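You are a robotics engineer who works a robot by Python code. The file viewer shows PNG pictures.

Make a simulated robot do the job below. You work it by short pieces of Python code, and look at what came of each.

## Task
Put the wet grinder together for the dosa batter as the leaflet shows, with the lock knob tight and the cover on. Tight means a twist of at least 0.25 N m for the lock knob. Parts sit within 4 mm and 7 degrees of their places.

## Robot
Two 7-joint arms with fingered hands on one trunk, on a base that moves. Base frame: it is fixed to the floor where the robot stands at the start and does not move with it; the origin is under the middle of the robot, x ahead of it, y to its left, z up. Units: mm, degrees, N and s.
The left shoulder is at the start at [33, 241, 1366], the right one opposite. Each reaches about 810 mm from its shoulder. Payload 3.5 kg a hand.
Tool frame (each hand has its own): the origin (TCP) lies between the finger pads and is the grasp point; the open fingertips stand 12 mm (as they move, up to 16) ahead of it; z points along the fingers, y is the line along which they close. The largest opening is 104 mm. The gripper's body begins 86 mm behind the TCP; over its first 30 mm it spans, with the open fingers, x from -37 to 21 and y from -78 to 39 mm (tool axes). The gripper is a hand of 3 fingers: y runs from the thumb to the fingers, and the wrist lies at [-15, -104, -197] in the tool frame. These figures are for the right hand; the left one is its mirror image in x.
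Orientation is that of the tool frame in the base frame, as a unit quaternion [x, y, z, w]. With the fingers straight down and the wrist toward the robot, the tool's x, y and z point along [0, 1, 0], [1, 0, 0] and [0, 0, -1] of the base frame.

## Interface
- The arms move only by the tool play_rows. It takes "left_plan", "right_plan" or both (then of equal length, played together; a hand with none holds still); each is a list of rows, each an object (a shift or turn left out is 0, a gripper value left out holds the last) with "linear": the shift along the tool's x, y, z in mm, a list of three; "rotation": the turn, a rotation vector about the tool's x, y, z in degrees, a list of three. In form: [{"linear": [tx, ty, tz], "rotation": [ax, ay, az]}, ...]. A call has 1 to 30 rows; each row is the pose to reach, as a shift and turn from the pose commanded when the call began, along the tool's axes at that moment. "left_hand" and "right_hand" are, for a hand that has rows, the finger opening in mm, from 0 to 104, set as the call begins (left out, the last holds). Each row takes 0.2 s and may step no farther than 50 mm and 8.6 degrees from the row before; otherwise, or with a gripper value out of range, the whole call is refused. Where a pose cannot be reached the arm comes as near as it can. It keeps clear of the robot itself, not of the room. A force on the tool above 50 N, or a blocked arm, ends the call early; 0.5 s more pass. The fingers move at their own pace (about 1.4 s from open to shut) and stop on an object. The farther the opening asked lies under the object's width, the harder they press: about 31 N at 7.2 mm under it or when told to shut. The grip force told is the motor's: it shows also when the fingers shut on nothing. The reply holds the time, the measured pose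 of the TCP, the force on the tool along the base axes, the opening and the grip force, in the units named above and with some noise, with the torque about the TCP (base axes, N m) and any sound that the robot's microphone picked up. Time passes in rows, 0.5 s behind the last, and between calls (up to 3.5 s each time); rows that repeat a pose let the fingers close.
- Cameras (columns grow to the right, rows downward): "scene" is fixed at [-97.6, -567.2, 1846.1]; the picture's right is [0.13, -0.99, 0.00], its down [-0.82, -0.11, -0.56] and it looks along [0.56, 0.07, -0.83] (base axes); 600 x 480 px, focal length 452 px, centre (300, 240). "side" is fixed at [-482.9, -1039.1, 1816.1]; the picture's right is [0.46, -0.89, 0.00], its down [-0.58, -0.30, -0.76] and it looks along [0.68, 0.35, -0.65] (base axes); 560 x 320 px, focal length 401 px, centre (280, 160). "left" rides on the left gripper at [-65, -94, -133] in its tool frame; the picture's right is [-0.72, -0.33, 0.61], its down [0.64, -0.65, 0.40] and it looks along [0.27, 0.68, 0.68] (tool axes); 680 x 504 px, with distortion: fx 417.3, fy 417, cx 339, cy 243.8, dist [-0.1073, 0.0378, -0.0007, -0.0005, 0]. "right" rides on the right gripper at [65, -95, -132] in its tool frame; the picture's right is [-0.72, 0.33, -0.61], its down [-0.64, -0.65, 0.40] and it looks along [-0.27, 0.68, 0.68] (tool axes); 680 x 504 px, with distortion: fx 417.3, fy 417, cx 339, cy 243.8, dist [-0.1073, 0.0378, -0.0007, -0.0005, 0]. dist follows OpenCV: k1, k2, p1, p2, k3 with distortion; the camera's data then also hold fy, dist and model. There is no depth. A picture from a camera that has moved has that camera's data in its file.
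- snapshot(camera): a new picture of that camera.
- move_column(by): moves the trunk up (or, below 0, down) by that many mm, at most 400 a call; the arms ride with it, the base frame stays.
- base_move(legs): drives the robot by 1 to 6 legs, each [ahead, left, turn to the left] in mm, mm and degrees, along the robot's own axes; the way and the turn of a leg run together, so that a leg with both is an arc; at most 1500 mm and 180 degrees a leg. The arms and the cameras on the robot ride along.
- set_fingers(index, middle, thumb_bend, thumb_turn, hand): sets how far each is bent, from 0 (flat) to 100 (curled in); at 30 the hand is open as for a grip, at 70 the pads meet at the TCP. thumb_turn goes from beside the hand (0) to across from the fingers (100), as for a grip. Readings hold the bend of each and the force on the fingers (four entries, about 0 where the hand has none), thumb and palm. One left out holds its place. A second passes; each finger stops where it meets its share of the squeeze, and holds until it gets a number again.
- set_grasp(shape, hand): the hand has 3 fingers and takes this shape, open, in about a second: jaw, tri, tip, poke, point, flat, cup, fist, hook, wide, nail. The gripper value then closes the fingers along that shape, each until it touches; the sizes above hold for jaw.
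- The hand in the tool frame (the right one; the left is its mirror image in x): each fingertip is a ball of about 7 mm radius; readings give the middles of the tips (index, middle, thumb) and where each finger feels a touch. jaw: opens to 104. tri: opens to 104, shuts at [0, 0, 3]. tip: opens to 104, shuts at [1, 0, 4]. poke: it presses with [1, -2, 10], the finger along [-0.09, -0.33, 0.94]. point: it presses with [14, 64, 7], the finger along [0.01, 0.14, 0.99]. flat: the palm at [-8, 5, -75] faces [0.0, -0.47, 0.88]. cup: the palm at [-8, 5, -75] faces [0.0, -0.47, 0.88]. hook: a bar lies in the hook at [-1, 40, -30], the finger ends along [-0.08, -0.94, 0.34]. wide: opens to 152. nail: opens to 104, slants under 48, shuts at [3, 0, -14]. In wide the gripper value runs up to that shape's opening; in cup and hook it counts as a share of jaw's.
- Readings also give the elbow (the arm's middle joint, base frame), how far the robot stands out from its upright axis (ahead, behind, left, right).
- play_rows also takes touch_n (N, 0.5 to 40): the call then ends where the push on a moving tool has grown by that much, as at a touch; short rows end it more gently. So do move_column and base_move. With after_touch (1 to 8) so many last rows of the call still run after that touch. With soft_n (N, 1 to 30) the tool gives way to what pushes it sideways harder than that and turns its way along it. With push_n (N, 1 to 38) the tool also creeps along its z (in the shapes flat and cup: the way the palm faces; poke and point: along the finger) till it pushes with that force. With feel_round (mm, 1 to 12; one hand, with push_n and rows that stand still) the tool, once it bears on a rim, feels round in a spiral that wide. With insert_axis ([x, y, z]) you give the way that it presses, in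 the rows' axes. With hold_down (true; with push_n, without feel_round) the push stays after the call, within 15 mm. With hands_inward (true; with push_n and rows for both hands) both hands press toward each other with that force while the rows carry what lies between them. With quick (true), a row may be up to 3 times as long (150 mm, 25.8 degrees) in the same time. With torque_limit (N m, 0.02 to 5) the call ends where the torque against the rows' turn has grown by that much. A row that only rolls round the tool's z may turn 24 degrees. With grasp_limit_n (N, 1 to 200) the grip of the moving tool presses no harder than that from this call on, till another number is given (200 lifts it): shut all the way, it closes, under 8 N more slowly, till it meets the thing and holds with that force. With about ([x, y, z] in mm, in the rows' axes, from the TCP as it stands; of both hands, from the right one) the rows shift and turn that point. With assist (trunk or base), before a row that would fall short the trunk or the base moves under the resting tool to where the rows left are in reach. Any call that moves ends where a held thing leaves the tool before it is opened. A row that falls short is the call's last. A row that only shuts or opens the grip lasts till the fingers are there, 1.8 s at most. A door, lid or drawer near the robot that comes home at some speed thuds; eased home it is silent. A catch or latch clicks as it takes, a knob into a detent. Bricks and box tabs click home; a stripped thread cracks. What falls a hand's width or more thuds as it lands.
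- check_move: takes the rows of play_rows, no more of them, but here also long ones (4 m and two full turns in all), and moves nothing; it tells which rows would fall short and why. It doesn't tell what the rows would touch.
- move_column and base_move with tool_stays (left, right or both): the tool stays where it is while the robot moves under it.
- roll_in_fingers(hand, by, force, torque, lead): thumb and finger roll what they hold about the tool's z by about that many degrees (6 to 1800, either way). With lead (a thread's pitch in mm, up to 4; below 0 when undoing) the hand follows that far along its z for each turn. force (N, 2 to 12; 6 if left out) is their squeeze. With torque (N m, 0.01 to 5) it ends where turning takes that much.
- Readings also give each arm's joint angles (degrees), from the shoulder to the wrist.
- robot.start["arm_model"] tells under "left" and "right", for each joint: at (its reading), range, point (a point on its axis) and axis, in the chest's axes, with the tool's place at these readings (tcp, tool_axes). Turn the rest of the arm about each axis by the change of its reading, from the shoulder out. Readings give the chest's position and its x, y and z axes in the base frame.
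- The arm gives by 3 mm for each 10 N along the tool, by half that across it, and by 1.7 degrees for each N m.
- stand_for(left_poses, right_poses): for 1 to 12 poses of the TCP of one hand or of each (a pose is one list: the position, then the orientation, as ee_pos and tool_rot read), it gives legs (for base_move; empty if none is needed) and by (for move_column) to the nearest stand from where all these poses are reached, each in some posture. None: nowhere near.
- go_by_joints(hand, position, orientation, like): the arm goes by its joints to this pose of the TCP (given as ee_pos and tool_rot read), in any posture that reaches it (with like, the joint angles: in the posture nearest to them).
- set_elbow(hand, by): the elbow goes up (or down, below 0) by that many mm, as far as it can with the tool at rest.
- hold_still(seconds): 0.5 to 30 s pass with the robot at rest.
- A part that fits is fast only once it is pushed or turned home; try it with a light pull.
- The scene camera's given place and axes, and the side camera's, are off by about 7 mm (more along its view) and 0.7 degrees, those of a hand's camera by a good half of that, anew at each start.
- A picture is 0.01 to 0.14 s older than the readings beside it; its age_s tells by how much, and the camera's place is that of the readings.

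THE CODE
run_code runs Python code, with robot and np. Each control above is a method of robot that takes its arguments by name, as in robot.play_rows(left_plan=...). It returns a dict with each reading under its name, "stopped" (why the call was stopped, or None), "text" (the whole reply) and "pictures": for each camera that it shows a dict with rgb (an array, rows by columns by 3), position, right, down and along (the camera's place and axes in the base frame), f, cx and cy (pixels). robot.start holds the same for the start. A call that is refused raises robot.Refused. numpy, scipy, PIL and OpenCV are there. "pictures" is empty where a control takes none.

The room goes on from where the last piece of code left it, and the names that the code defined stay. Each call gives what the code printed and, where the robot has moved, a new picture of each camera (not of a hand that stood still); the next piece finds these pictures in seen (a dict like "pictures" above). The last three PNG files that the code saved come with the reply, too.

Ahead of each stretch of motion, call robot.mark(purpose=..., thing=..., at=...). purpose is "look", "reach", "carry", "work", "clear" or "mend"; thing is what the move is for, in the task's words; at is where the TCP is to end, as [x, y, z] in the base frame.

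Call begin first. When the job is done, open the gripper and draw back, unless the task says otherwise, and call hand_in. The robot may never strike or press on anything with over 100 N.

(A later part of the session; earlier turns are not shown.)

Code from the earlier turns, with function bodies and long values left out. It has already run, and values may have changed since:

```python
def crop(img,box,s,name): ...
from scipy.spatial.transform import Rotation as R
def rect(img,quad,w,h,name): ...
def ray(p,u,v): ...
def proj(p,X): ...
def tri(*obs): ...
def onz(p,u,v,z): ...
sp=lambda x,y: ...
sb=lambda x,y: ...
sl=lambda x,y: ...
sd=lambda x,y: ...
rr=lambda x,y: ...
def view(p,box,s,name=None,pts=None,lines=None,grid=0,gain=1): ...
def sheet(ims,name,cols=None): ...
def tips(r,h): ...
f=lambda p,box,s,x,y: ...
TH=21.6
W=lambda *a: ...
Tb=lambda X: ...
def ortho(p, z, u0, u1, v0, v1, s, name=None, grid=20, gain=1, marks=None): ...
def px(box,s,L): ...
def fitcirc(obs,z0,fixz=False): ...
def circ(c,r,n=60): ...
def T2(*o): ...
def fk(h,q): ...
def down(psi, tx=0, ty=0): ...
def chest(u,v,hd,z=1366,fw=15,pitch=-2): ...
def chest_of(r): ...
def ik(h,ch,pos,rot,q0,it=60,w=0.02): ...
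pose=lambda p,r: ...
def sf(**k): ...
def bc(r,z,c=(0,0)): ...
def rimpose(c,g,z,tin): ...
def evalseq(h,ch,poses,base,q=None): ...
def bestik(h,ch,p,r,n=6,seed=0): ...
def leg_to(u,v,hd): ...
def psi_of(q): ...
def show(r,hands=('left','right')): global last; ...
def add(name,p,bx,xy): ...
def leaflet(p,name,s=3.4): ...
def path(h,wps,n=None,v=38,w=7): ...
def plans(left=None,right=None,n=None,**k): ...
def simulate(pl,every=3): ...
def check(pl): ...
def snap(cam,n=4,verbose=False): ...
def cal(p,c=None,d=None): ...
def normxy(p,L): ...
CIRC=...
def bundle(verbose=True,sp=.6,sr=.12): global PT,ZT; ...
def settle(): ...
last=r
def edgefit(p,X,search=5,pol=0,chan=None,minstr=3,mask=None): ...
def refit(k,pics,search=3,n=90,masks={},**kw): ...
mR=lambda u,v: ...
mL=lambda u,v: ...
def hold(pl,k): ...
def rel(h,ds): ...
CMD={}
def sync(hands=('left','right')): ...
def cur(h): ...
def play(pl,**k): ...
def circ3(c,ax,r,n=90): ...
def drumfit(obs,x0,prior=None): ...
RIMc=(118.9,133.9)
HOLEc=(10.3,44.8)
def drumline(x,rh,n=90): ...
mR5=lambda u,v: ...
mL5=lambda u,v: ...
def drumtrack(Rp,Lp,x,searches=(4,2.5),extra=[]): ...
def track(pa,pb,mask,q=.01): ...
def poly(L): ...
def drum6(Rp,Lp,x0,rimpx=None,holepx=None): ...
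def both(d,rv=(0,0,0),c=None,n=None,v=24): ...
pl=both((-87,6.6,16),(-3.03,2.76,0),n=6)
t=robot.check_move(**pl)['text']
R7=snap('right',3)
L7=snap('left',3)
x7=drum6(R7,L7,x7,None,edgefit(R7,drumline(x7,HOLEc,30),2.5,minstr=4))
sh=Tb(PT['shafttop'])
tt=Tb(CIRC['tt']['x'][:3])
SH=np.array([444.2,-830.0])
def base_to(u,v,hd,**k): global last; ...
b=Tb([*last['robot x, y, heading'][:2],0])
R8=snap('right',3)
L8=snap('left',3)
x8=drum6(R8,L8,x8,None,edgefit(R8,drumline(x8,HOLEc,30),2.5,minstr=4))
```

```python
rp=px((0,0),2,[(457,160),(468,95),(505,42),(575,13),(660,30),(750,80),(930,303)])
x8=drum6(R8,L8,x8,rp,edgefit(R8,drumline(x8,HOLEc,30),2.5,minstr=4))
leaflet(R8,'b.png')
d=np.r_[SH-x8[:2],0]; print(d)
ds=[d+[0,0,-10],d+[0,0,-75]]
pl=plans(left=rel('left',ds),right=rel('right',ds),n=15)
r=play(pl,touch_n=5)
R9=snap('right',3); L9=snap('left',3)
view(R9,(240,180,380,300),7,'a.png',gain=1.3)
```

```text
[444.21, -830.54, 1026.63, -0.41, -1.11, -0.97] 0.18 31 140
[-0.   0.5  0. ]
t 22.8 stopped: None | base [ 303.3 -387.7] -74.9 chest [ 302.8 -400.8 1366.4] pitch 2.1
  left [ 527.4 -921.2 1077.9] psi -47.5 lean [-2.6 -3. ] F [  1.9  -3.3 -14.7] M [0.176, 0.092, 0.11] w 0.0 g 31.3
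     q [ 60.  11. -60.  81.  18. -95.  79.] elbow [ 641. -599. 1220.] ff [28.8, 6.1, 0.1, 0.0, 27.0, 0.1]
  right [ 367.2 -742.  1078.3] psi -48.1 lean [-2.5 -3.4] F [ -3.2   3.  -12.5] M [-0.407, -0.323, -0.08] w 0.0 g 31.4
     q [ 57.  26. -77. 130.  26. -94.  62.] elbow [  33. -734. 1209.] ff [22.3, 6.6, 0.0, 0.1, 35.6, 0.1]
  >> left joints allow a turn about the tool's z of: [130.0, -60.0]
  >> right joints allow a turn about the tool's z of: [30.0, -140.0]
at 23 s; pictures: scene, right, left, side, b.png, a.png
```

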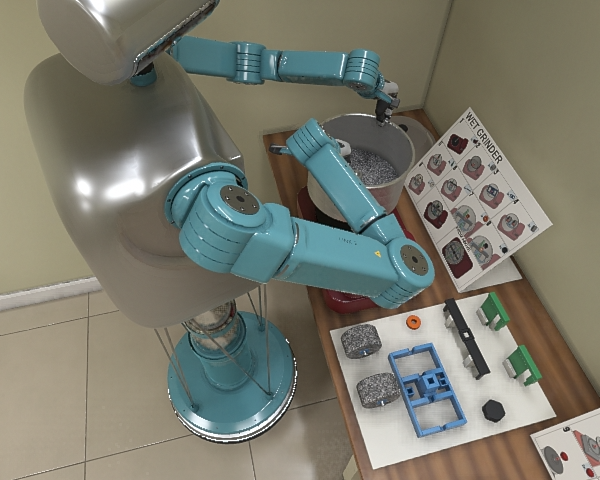

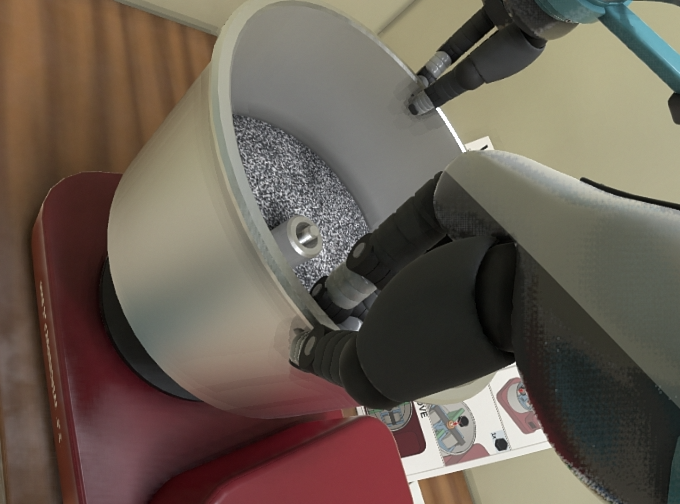

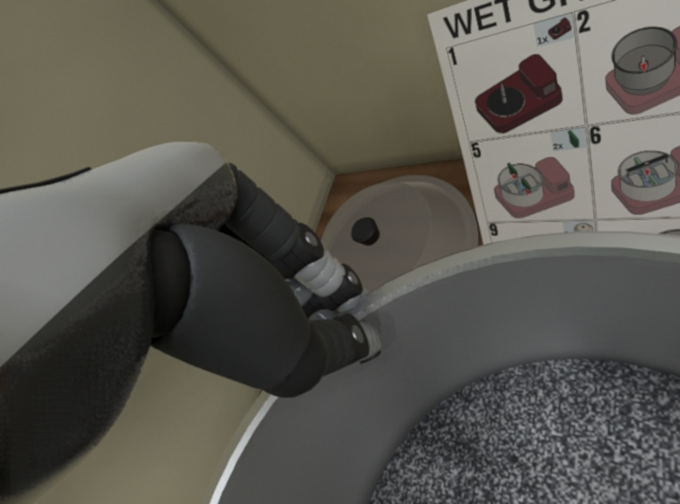

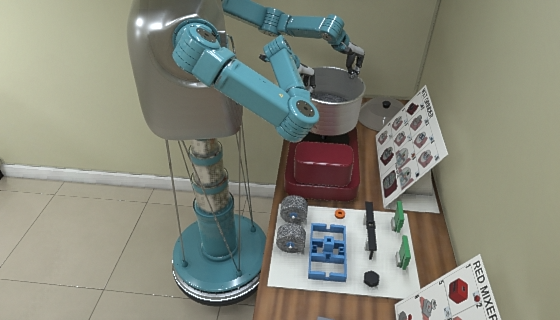

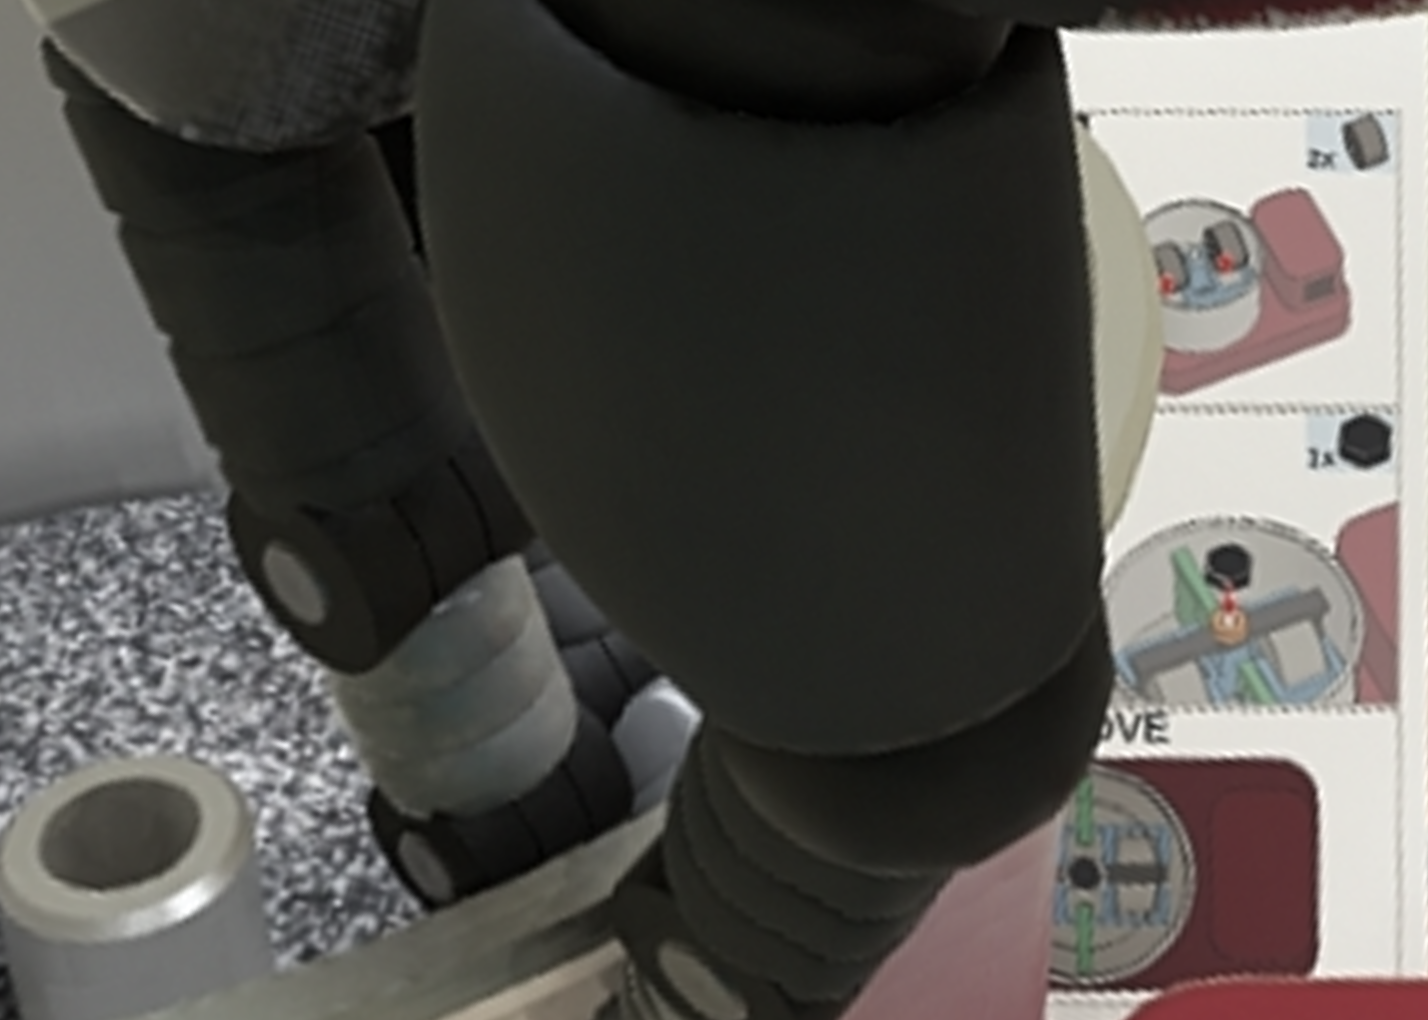

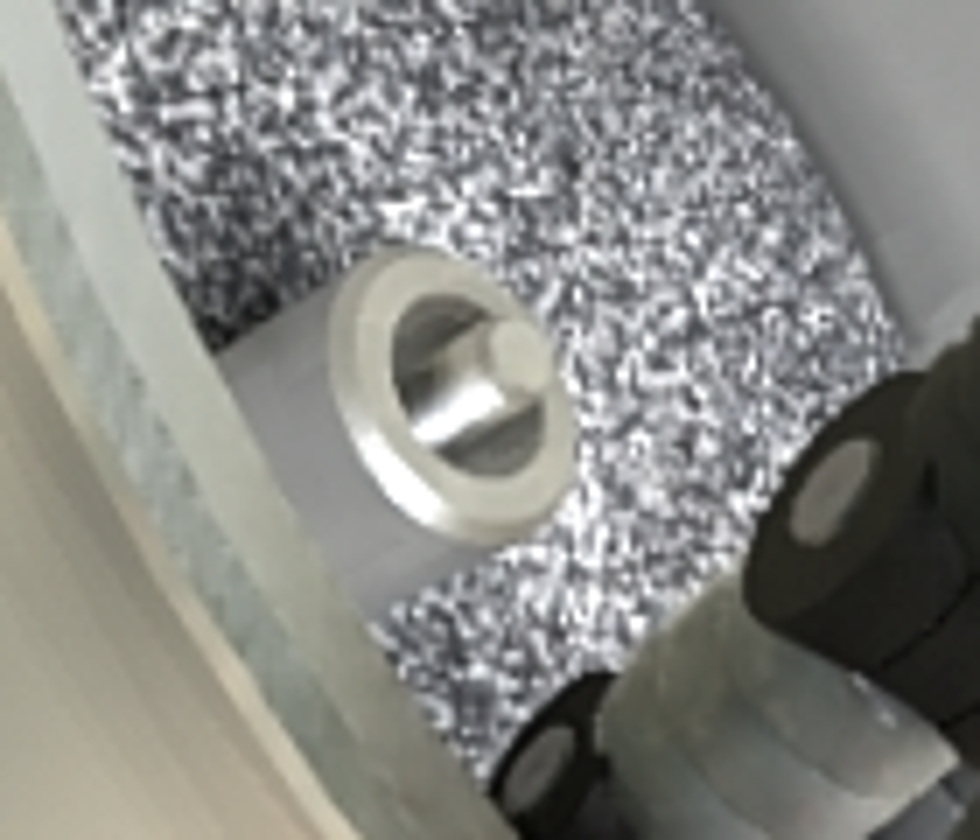

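```python
ds=[(0,0,-116)]
pl=plans(left=rel('left',ds),right=rel('right',ds),n=22)
r=play(pl,touch_n=8)
R9=snap('right',3); L9=snap('left',3)
x9=drum6(R9,L9,[444,-830,843,0,0])
```

```text
t 28.0 stopped: stopped in row 21 (left hand): the force on the tool changed by as much as was asked; the commanded pose now lies on the row's line, as far along as the tool got | base [ 303.3 -387.7] -74.9 chest [ 304.1 -402.  1366.5] pitch 2.1
  left [ 529.4 -919.   977.5] psi -47.5 lean [-2.6 -3. ] F [  1.6  -2.1 -13.6] M [0.171, 0.051, 0.11] w 0.0 g 31.4
     q [ 53.   9. -64.  70.  12. -81.  83.] elbow [ 625. -582. 1186.] ff [30.9, 3.0, 0.0, 0.0, 28.8, 0.1]
  right [ 366.7 -742.6  974.9] psi -48.0 lean [-2.2 -3.9] F [ -1.7   2.  -12.2] M [-0.341, -0.317, -0.02] w 0.0 g 31.0
     q [ 47.  28. -86. 119.  11. -79.  63.] elbow [  20. -709. 1170.] ff [22.9, 6.9, 0.1, 0.0, 34.6, 0.0]
  >> left joints allow a turn about the tool's z of: [110.0, -40.0]
  >> right joints allow a turn about the tool's z of: [50.0, -140.0]
  >> stopped in row 21 (left hand): the force on the tool changed by as much as was asked; the commanded pose now lies on the row's line, as far along as the tool got
cmd left [ 527.9 -918.8  976.2] -47.76 [-2.61, -3.32]
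cmd right [ 367.3 -741.9  973.9] -48.15 [-2.67, -3.06]
[444.7, -829.11, 850.93, -0.41, -1.74, -0.7] 0.08 29 140
at 28 s; pictures: scene, right, left, side
```

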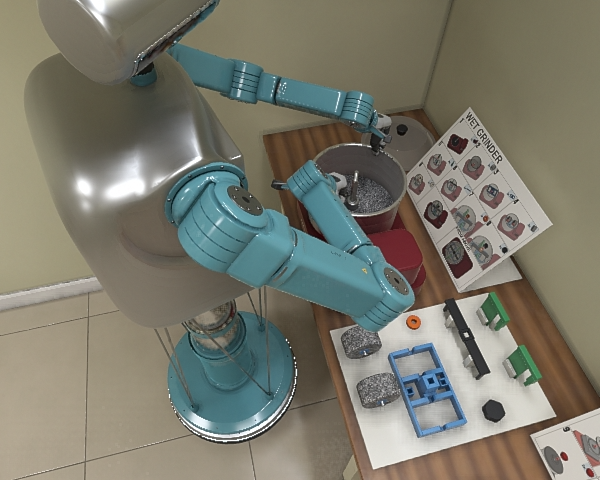

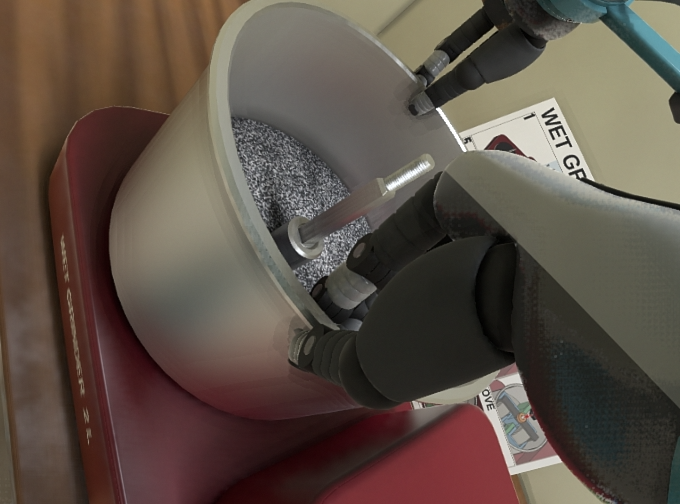

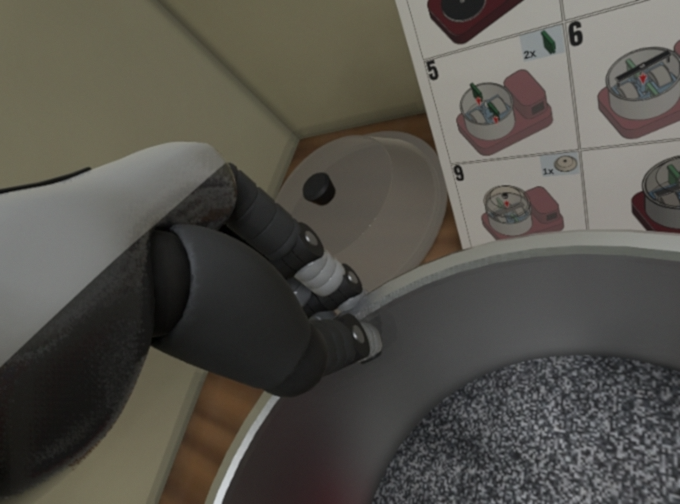

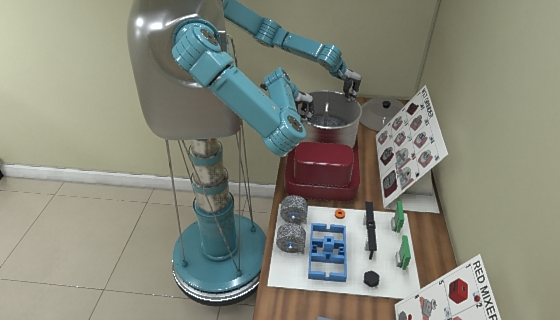

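```python
pl=hold(plans(left=rel('left',[(0,0,-10)]),right=rel('right',[(0,0,-8)]),n=4),1)
r=play(pl)
R9=snap('right',3); L9=snap('left',3)
x9=drum6(R9,L9,[444,-830,843,0,0])
```

```text
t 29.5 stopped: None | base [ 303.3 -387.7] -74.9 chest [ 303.  -398.3 1366.4] pitch 2.0
  left [ 527.7 -920.2  975.4] psi -47.5 lean [-2.7 -3.5] F [2.3 2.8 1.6] M [0.161, 0.108, 0.11] w 0.0 g 31.1
     q [ 53.   9. -64.  70.  11. -80.  83.] elbow [ 624. -582. 1182.] ff [29.6, 3.0, 0.1, 0.0, 32.0, 0.1]
  right [ 366.8 -740.2  969.8] psi -48.0 lean [-2. -4.] F [-1.7  4.9 -7.6] M [-0.38, -0.28, -0.04] w 0.0 g 30.8
     q [ 47.  28. -86. 118.  11. -78.  63.] elbow [  17. -705. 1167.] ff [23.4, 6.2, 0.0, 0.1, 35.8, 0.1]
  >> left joints allow a turn about the tool's z of: [110.0, -40.0]
  >> right joints allow a turn about the tool's z of: [50.0, -140.0]
[443.52, -830.7, 848.14, 0.15, -0.1, -1.33] 0.03 31 140
at 30 s; pictures: scene, right, side
```

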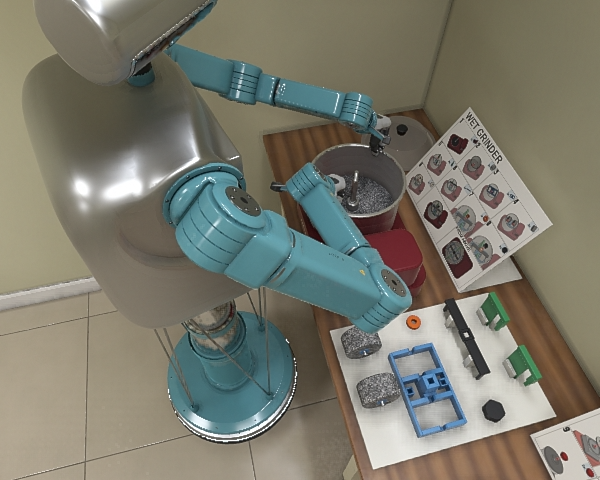

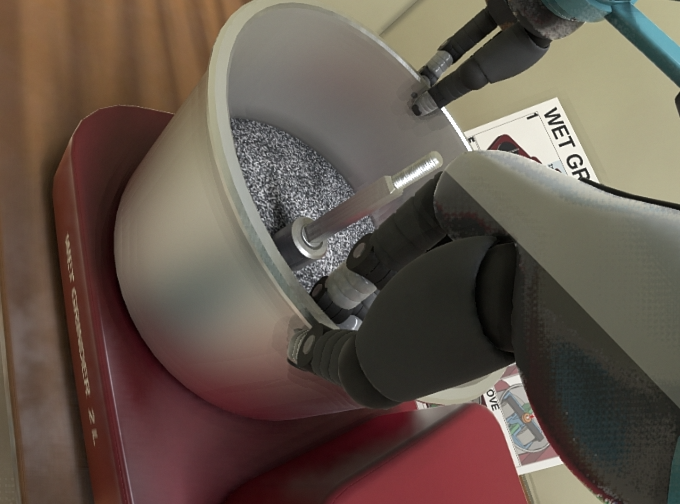

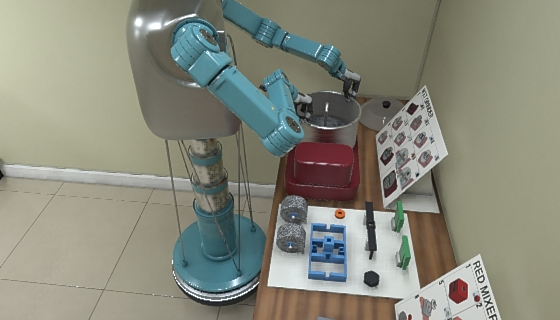

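```python
sheet([view(cal(R9),(260,130,460,290),6,gain=1.3,grid=20),view(cal(R9),(60,200,260,440),4,gain=1.5,grid=20)],'a.png',1)
```

```text
at 30 s; pictures: a.png
```

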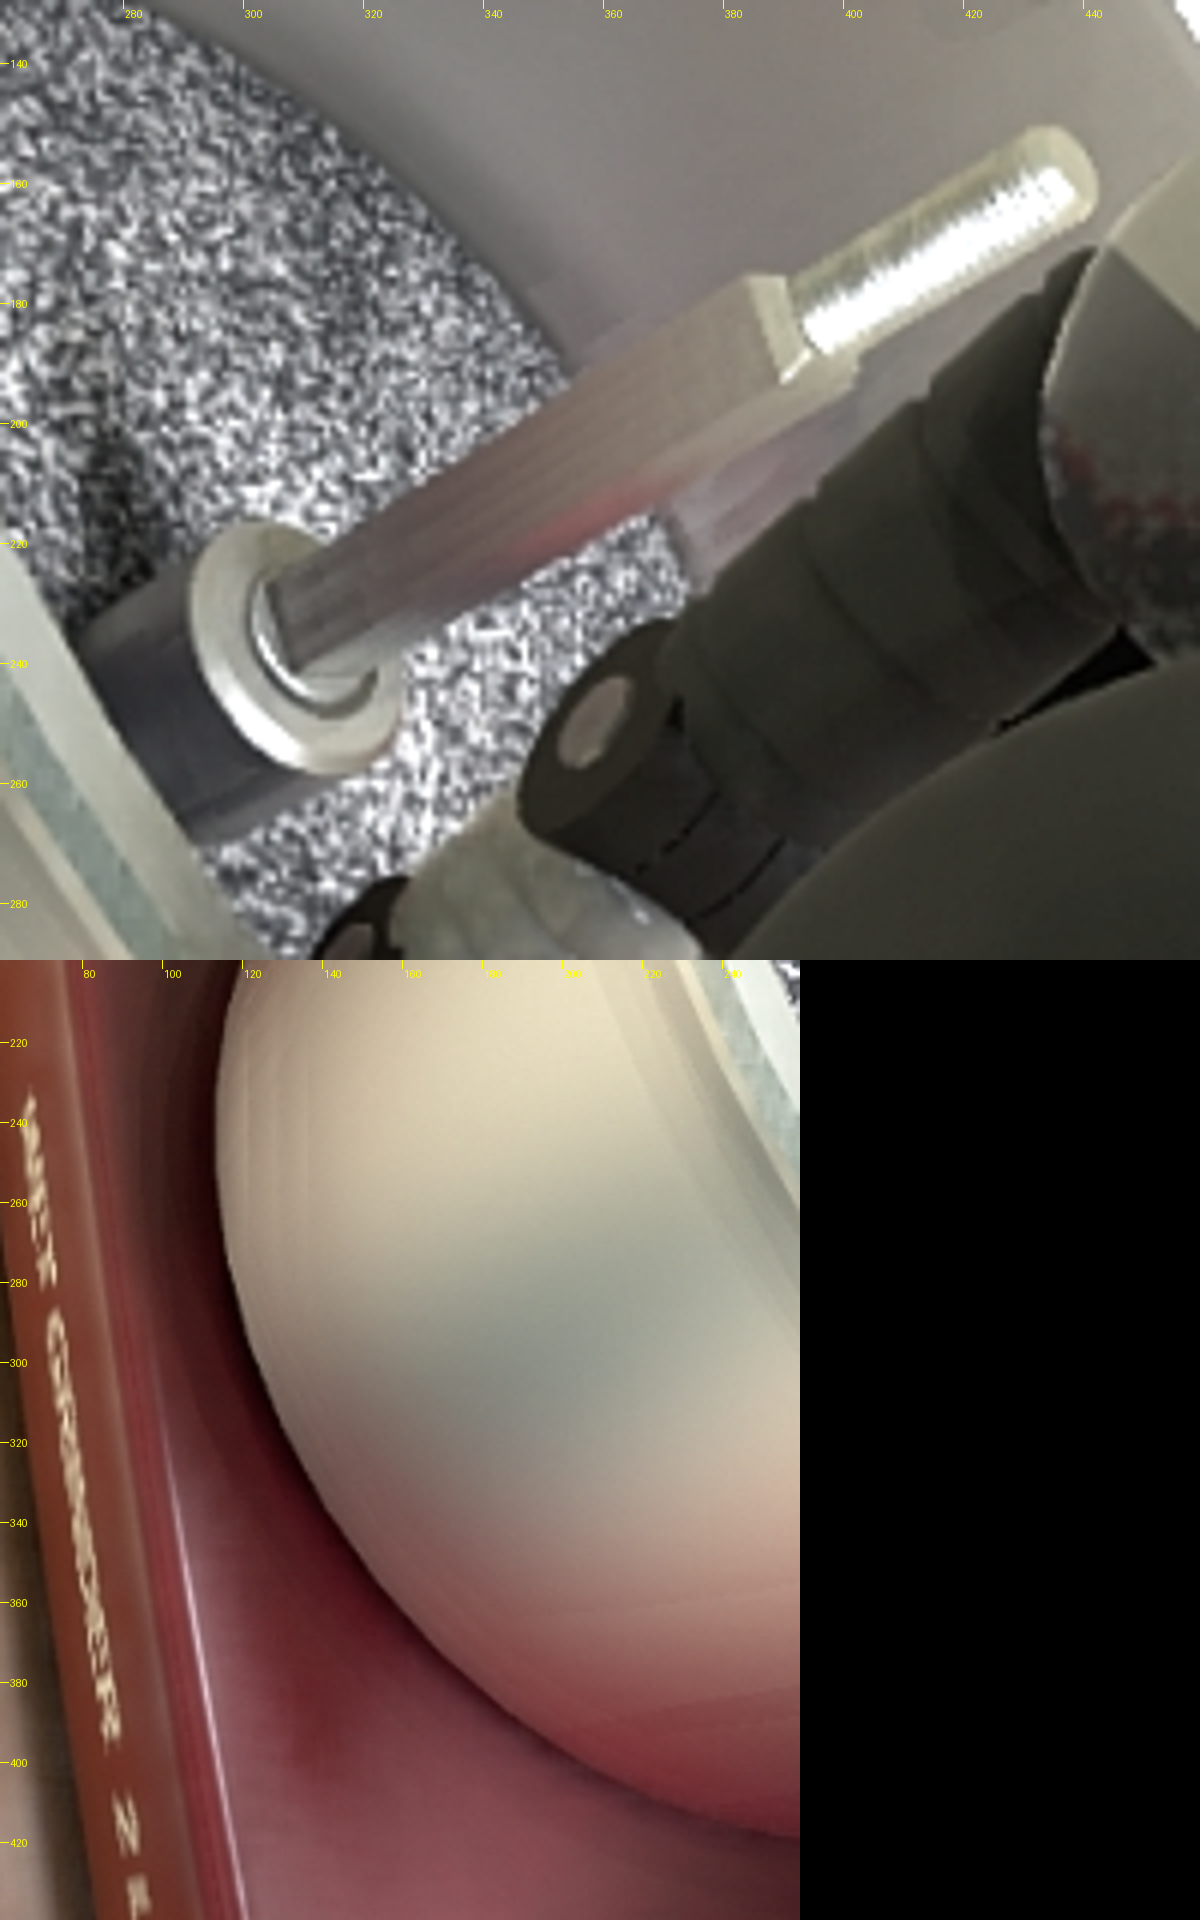

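```python
MNT={'left':(np.array([-64.3,-93.8,-132.6]),R.from_rotvec([-38.8,-47.95,-134.35],degrees=True)),'right':(np.array([64.3,-93.9,-132.8]),R.from_rotvec([-38.8,48.05,134.3],degrees=True))}
def vcam(h,p,r):
    q={k:v for k,v in (L9 if h=='left' else R9).items() if k not in('d','raw')}; M=(r*MNT[h][1]).as_matrix()
    q['position']=W(p)+r.apply(MNT[h][0]); q['right'],q['down'],q['along']=M.T; return q
ch=chest_of(last)
for p,ps,tx,ty in [((670,-880,1060),-150,0,0),((670,-880,1060),-150,-25,0),((670,-880,1060),-150,25,0),((660,-900,1050),-135,20,20),((660,-900,1050),-135,20,-20),((660,-900,1050),-120,15,-25),((660,-900,1050),-120,15,25)]:
    rot=down(ps,tx,ty); c=vcam('left',p,rot); q,e,m,P=ik('left',ch,W(p),rot,last['left_joint angles'])
    print(p,ps,tx,ty,'cam',Tb(c['position']).round(),proj(c,W(np.array([[443,-830,920],[443,-830,1005],[443,-920,940],[443,-740,940],[350,-830,920],[535,-830,920]]))).round().tolist(),round(e),round(m),q.round(),P[3].round(),P[5].round())
```

```text
(670, -880, 1060) -150 0 0 cam [ 719. -777. 1193.] [[513.0, 99.0], [473.0, 23.0], [408.0, 125.0], [629.0, 31.0], [500.0, 31.0], [529.0, 188.0]] 0 41 [ 67.  31. -57.  52.  95. -74. -66.] [ 737. -563. 1266.] [ 768. -841. 1257.]
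(670, -880, 1060) -150 -25 0 cam [ 760. -754. 1141.] [[591.0, 184.0], [537.0, 106.0], [484.0, 211.0], [711.0, 106.0], [583.0, 129.0], [602.0, 264.0]] 0 37 [ 56.  29. -33.  42. 105. -78. -86.] [ 730. -545. 1225.] [ 832. -804. 1194.]
(670, -880, 1060) -150 25 0 cam [ 663. -810. 1220.] [[442.0, 7.0], [414.0, -77.0], [328.0, 34.0], [569.0, -60.0], [422.0, -87.0], [464.0, 114.0]] 0 34 [ 77.  21. -73.  45.  82. -81. -54.] [ 694. -608. 1300.] [ 687. -887. 1283.]
(660, -900, 1050) -135 20 20 cam [ 616. -788. 1177.] [[588.0, -115.0], [546.0, -260.0], [423.0, -56.0], [1050.0, -481.0], [597.0, -327.0], [595.0, 57.0]] 0 48 [ 71.  30. -73.  72.  60. -67. -25.] [ 731. -572. 1275.] [ 641. -837. 1264.]
(660, -900, 1050) -135 20 -20 cam [ 681. -864. 1220.] [[526.0, 117.0], [553.0, 36.0], [419.0, 88.0], [655.0, 117.0], [538.0, 35.0], [511.0, 216.0]] 34 7 [ 80.   8. -60.   9.  84. -86. -56.] [ 634. -639. 1315.] [ 729. -896. 1262.]
(660, -900, 1050) -120 15 -25 cam [ 689. -855. 1216.] [[588.0, 190.0], [636.0, 114.0], [489.0, 133.0], [724.0, 225.0], [622.0, 115.0], [545.0, 281.0]] 22 7 [ 78.  11. -54.   9.  87. -82. -46.] [ 651. -631. 1308.] [ 762. -881. 1247.]
(660, -900, 1050) -120 15 25 cam [ 587. -788. 1162.] [[781.0, -195.0], [851.0, -540.0], [521.0, -112.0], [5765.0, -3446.0], [1247.0, -1063.0], [693.0, 68.0]] 0 48 [ 69.  32. -74.  79.  47. -67.  -4.] [ 736. -564. 1266.] [ 621. -819. 1255.]
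at 30 s; pictures: none, as the robot has not moved
```

```python
robot.mark(purpose='clear',thing='drum',at=[float(a) for a in W(650,-890,1060)])
pl0={h+'_plan':[{'linear':[0,0,0]}]*3 for h in CMD}
for h in CMD: pl0[h+'_plan']=[{'linear':[0,0,0],'rotation':[0,0,0]}]*3
cl=Tb(CMD['left'][0]);cr=Tb(CMD['right'][0])
pl=plans(left=[(cl+[0,0,50],None),((570,-915,1055),down(-75,-3)),((650,-890,1060),down(-148,-10))],
         right=[(cr+[0,0,55],None),((200,-790,1030),down(-65)),((-20,-848,950),down(-87)),((-57,-855.5,890),down(-90))],v=40)
simulate(pl); t=robot.check_move(**pl)['text']; print(t)
assert 'every row' in t
r=play(pl0,left_hand=42,right_hand=42)
```

```text
left 19 rows
   2 [ 530. -919. 1026.] 0 28 [ 57.  12. -63.  77.  15. -87.  81.] elb [ 641. -590. 1202.]
   5 [ 564. -916. 1054.] 0 39 [ 60.  23. -66.  86.  26. -76.  61.] elb [ 698. -572. 1224.]
   8 [ 590. -912. 1057.] 0 54 [ 61.  32. -66.  88.  39. -61.  39.] elb [ 736. -548. 1238.]
   11 [ 613. -906. 1059.] 0 61 [ 63.  38. -67.  83.  61. -49.   8.] elb [ 758. -531. 1251.]
   14 [ 633. -899. 1060.] 0 61 [ 62.  38. -62.  72.  88. -51. -33.] elb [ 761. -529. 1252.]
   17 [ 649. -891. 1060.] 0 48 [ 63.  33. -54.  55. 101. -67. -66.] elb [ 742. -550. 1250.]
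   18 [ 650. -890. 1060.] 0 46 [ 63.  32. -53.  53. 101. -69. -69.] elb [ 738. -553. 1250.]
right 19 rows
   2 [ 366. -742. 1022.] 0 19 [ 51.  27. -81. 125.  19. -86.  61.] elb [  22. -717. 1185.]
   5 [ 283. -766. 1029.] 0 11 [ 49.  44. -77. 133.  21. -82.  65.] elb [ -63. -700. 1210.]
   8 [ 176. -797. 1029.] 0 8 [ 44.  66. -71. 136.  24. -70.  69.] elb [-151. -652. 1261.]
   11 [  80. -823. 1005.] 0 13 [ 37.  79. -69. 131.  23. -55.  74.] elb [-191. -609. 1305.]
   14 [  -3. -844.  963.] 0 26 [ 30.  84. -69. 118.  18. -42.  81.] elb [-202. -592. 1319.]
   17 [ -53. -855.  898.] 0 42 [ 23.  79. -69. 102.  10. -32.  89.] elb [-194. -595. 1291.]
   18 [ -57. -856.  890.] 0 44 [ 22.  78. -68. 100.   9. -31.  89.] elb [-193. -595. 1285.]
every row is in reach
left fingertips at the last pose, as now bent (base frame): [[924.0, -589.0, 1056.0], [940.0, -596.0, 1056.0], [936.0, -582.0, 1057.0]]
right fingertips at the last pose, as now bent (base frame): [[268.0, -816.0, 886.0], [254.0, -823.0, 887.0], [260.0, -809.0, 888.0]]
t 32.4 stopped: None | base [ 303.3 -387.7] -74.9 chest [ 301.9 -398.8 1366.9] pitch 2.0
  left [ 528.5 -918.2  975.3] psi -47.4 lean [-2.8 -3.2] F [ 0.2  0.2 -0.5] M [0.024, -0.02, -0.03] w 41.3 g 0.1
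     q [ 53.   9. -64.  70.  11. -81.  82.] elbow [ 626. -584. 1185.] ff [0.0, 0.1, 0.0, 0.0, 0.0, 0.0]
  right [ 367.4 -739.1  971.3] psi -48.1 lean [-1.6 -4.7] F [ 0.1 -0.5 -0.3] M [0.004, 0.009, -0.03] w 42.2 g 0.0
     q [ 46.  28. -86. 119.  10. -78.  63.] elbow [  17. -702. 1167.] ff [0.0, 0.0, 0.0, 0.0, 0.0, 0.1]
  >> left joints allow a turn about the tool's z of: [110.0, -40.0]
  >> right joints allow a turn about the tool's z of: [50.0, -140.0]
at 32 s; pictures: scene, right, left, side
```

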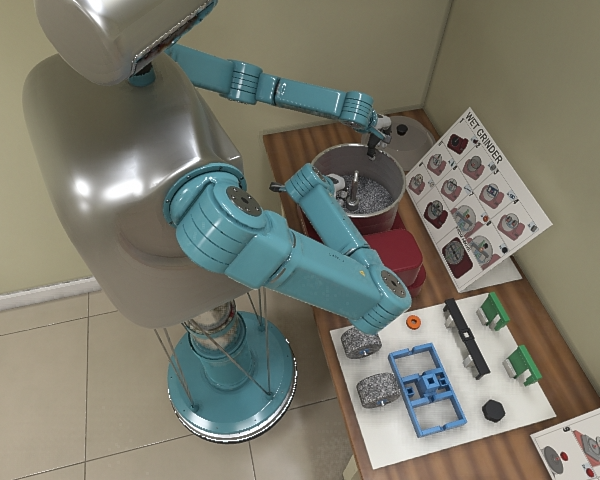

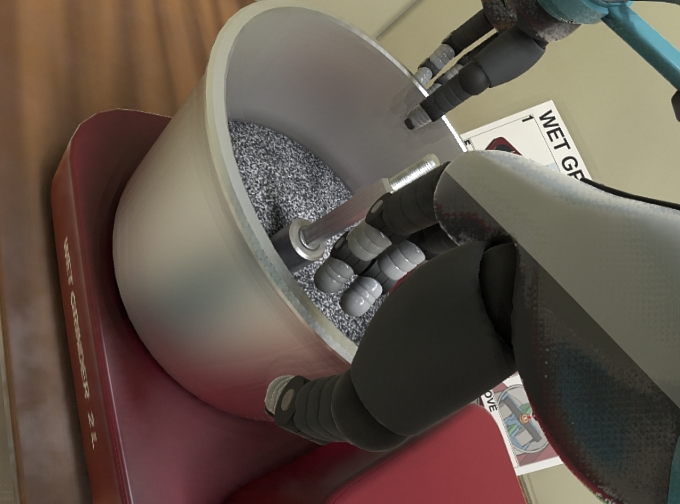

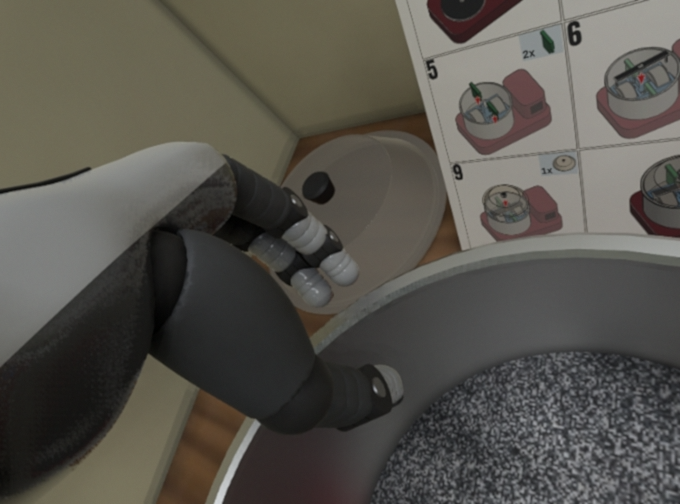

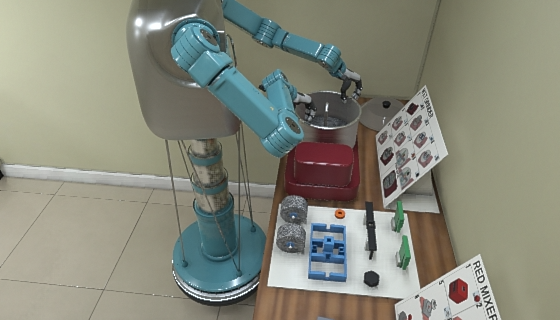

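```python
R10=snap('right',4); L10=snap('left',4)
x10=drum6(R10,L10,[444,-830,846,0,0])
sync()
cl=Tb(CMD['left'][0]);cr=Tb(CMD['right'][0])
pl=plans(left=[(cl+[0,0,45],None),((570,-915,1055),down(-75,-3)),((650,-890,1060),down(-148,-10))],
         right=[(cr+[0,0,55],None),((200,-790,1030),down(-65)),((-20,-848,950),down(-87)),((-57,-855.5,890),down(-90))],v=40)
robot.mark(purpose='reach',thing='roller holder (blue frame)',at=[float(a) for a in W(-57,-855.5,826)])
r=play(pl)
```

```text
[445.74, -832.06, 846.13, -0.36, 1.45, -1.83] 0.06 31 140
cmd left [ 527.8 -918.7  966.2] -47.75 [-2.59, -3.31]
cmd right [ 367.3 -741.8  965.9] -48.14 [-2.67, -3.03]
t 36.7 stopped: None | base [ 303.3 -387.7] -74.9 chest [ 303.  -399.4 1366.8] pitch 2.0
  left [ 650.2 -889.1 1059.9] psi -148.1 lean [-8.5 -5.5] F [-0.1  0.4  0. ] M [0.0, -0.054, 0.01] w 41.3 g 0.2
     q [ 62.  32. -52.  54. 101. -69. -68.] elbow [ 741. -553. 1248.] ff [0.1, 0.1, 0.0, 0.1, 0.1, 0.1]
  right [ -56.8 -855.1  888.9] psi -89.9 lean [-0.2  0.3] F [ 0.3 -0.  -0.4] M [-0.032, 0.002, -0.03] w 42.2 g 0.1
     q [ 25.  78. -72. 100.   8. -31.  91.] elbow [-194. -601. 1290.] ff [0.0, 0.0, 0.1, 0.1, 0.0, 0.0]
  >> left joints allow a turn about the tool's z of: [20.0, -180.0]
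  >> right joints allow a turn about the tool's z of: [170.0, -30.0]
at 37 s; pictures: scene, right, left, side
```

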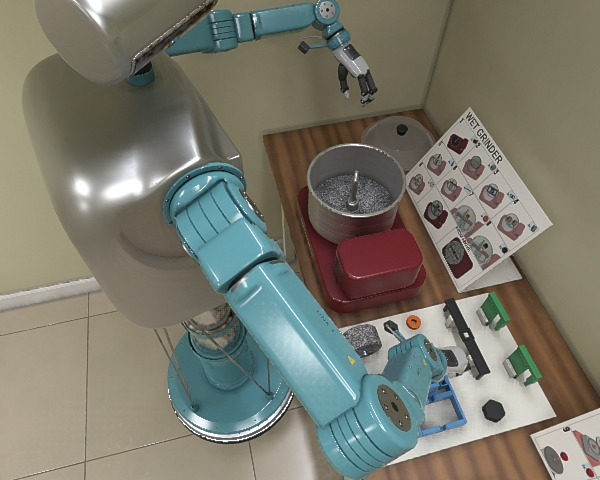

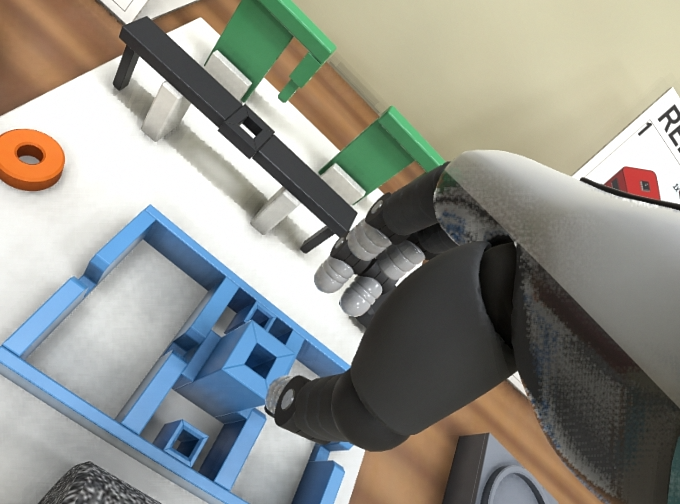

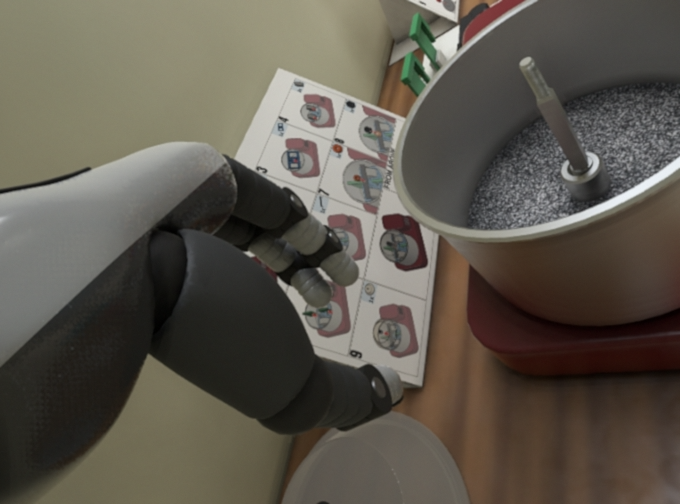

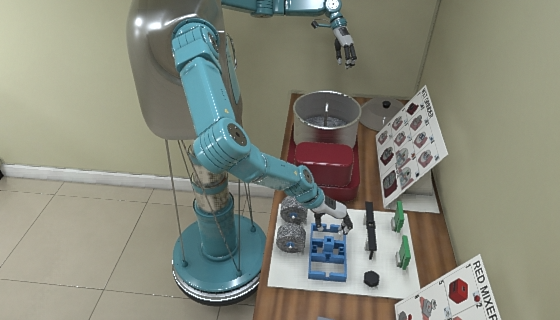

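```python
R11=snap('right',6); L11=snap('left',6); r11=last
view(R11,(0,190,370,504),4,'a.png',grid=20)
view(R11,(0,0,450,260),3.6,'b.png',grid=20)
view(L11,(380,0,680,260),4.5,'c.png',grid=20,gain=1.3)
```

```text
at 37 s; pictures: a.png, b.png, c.png
```

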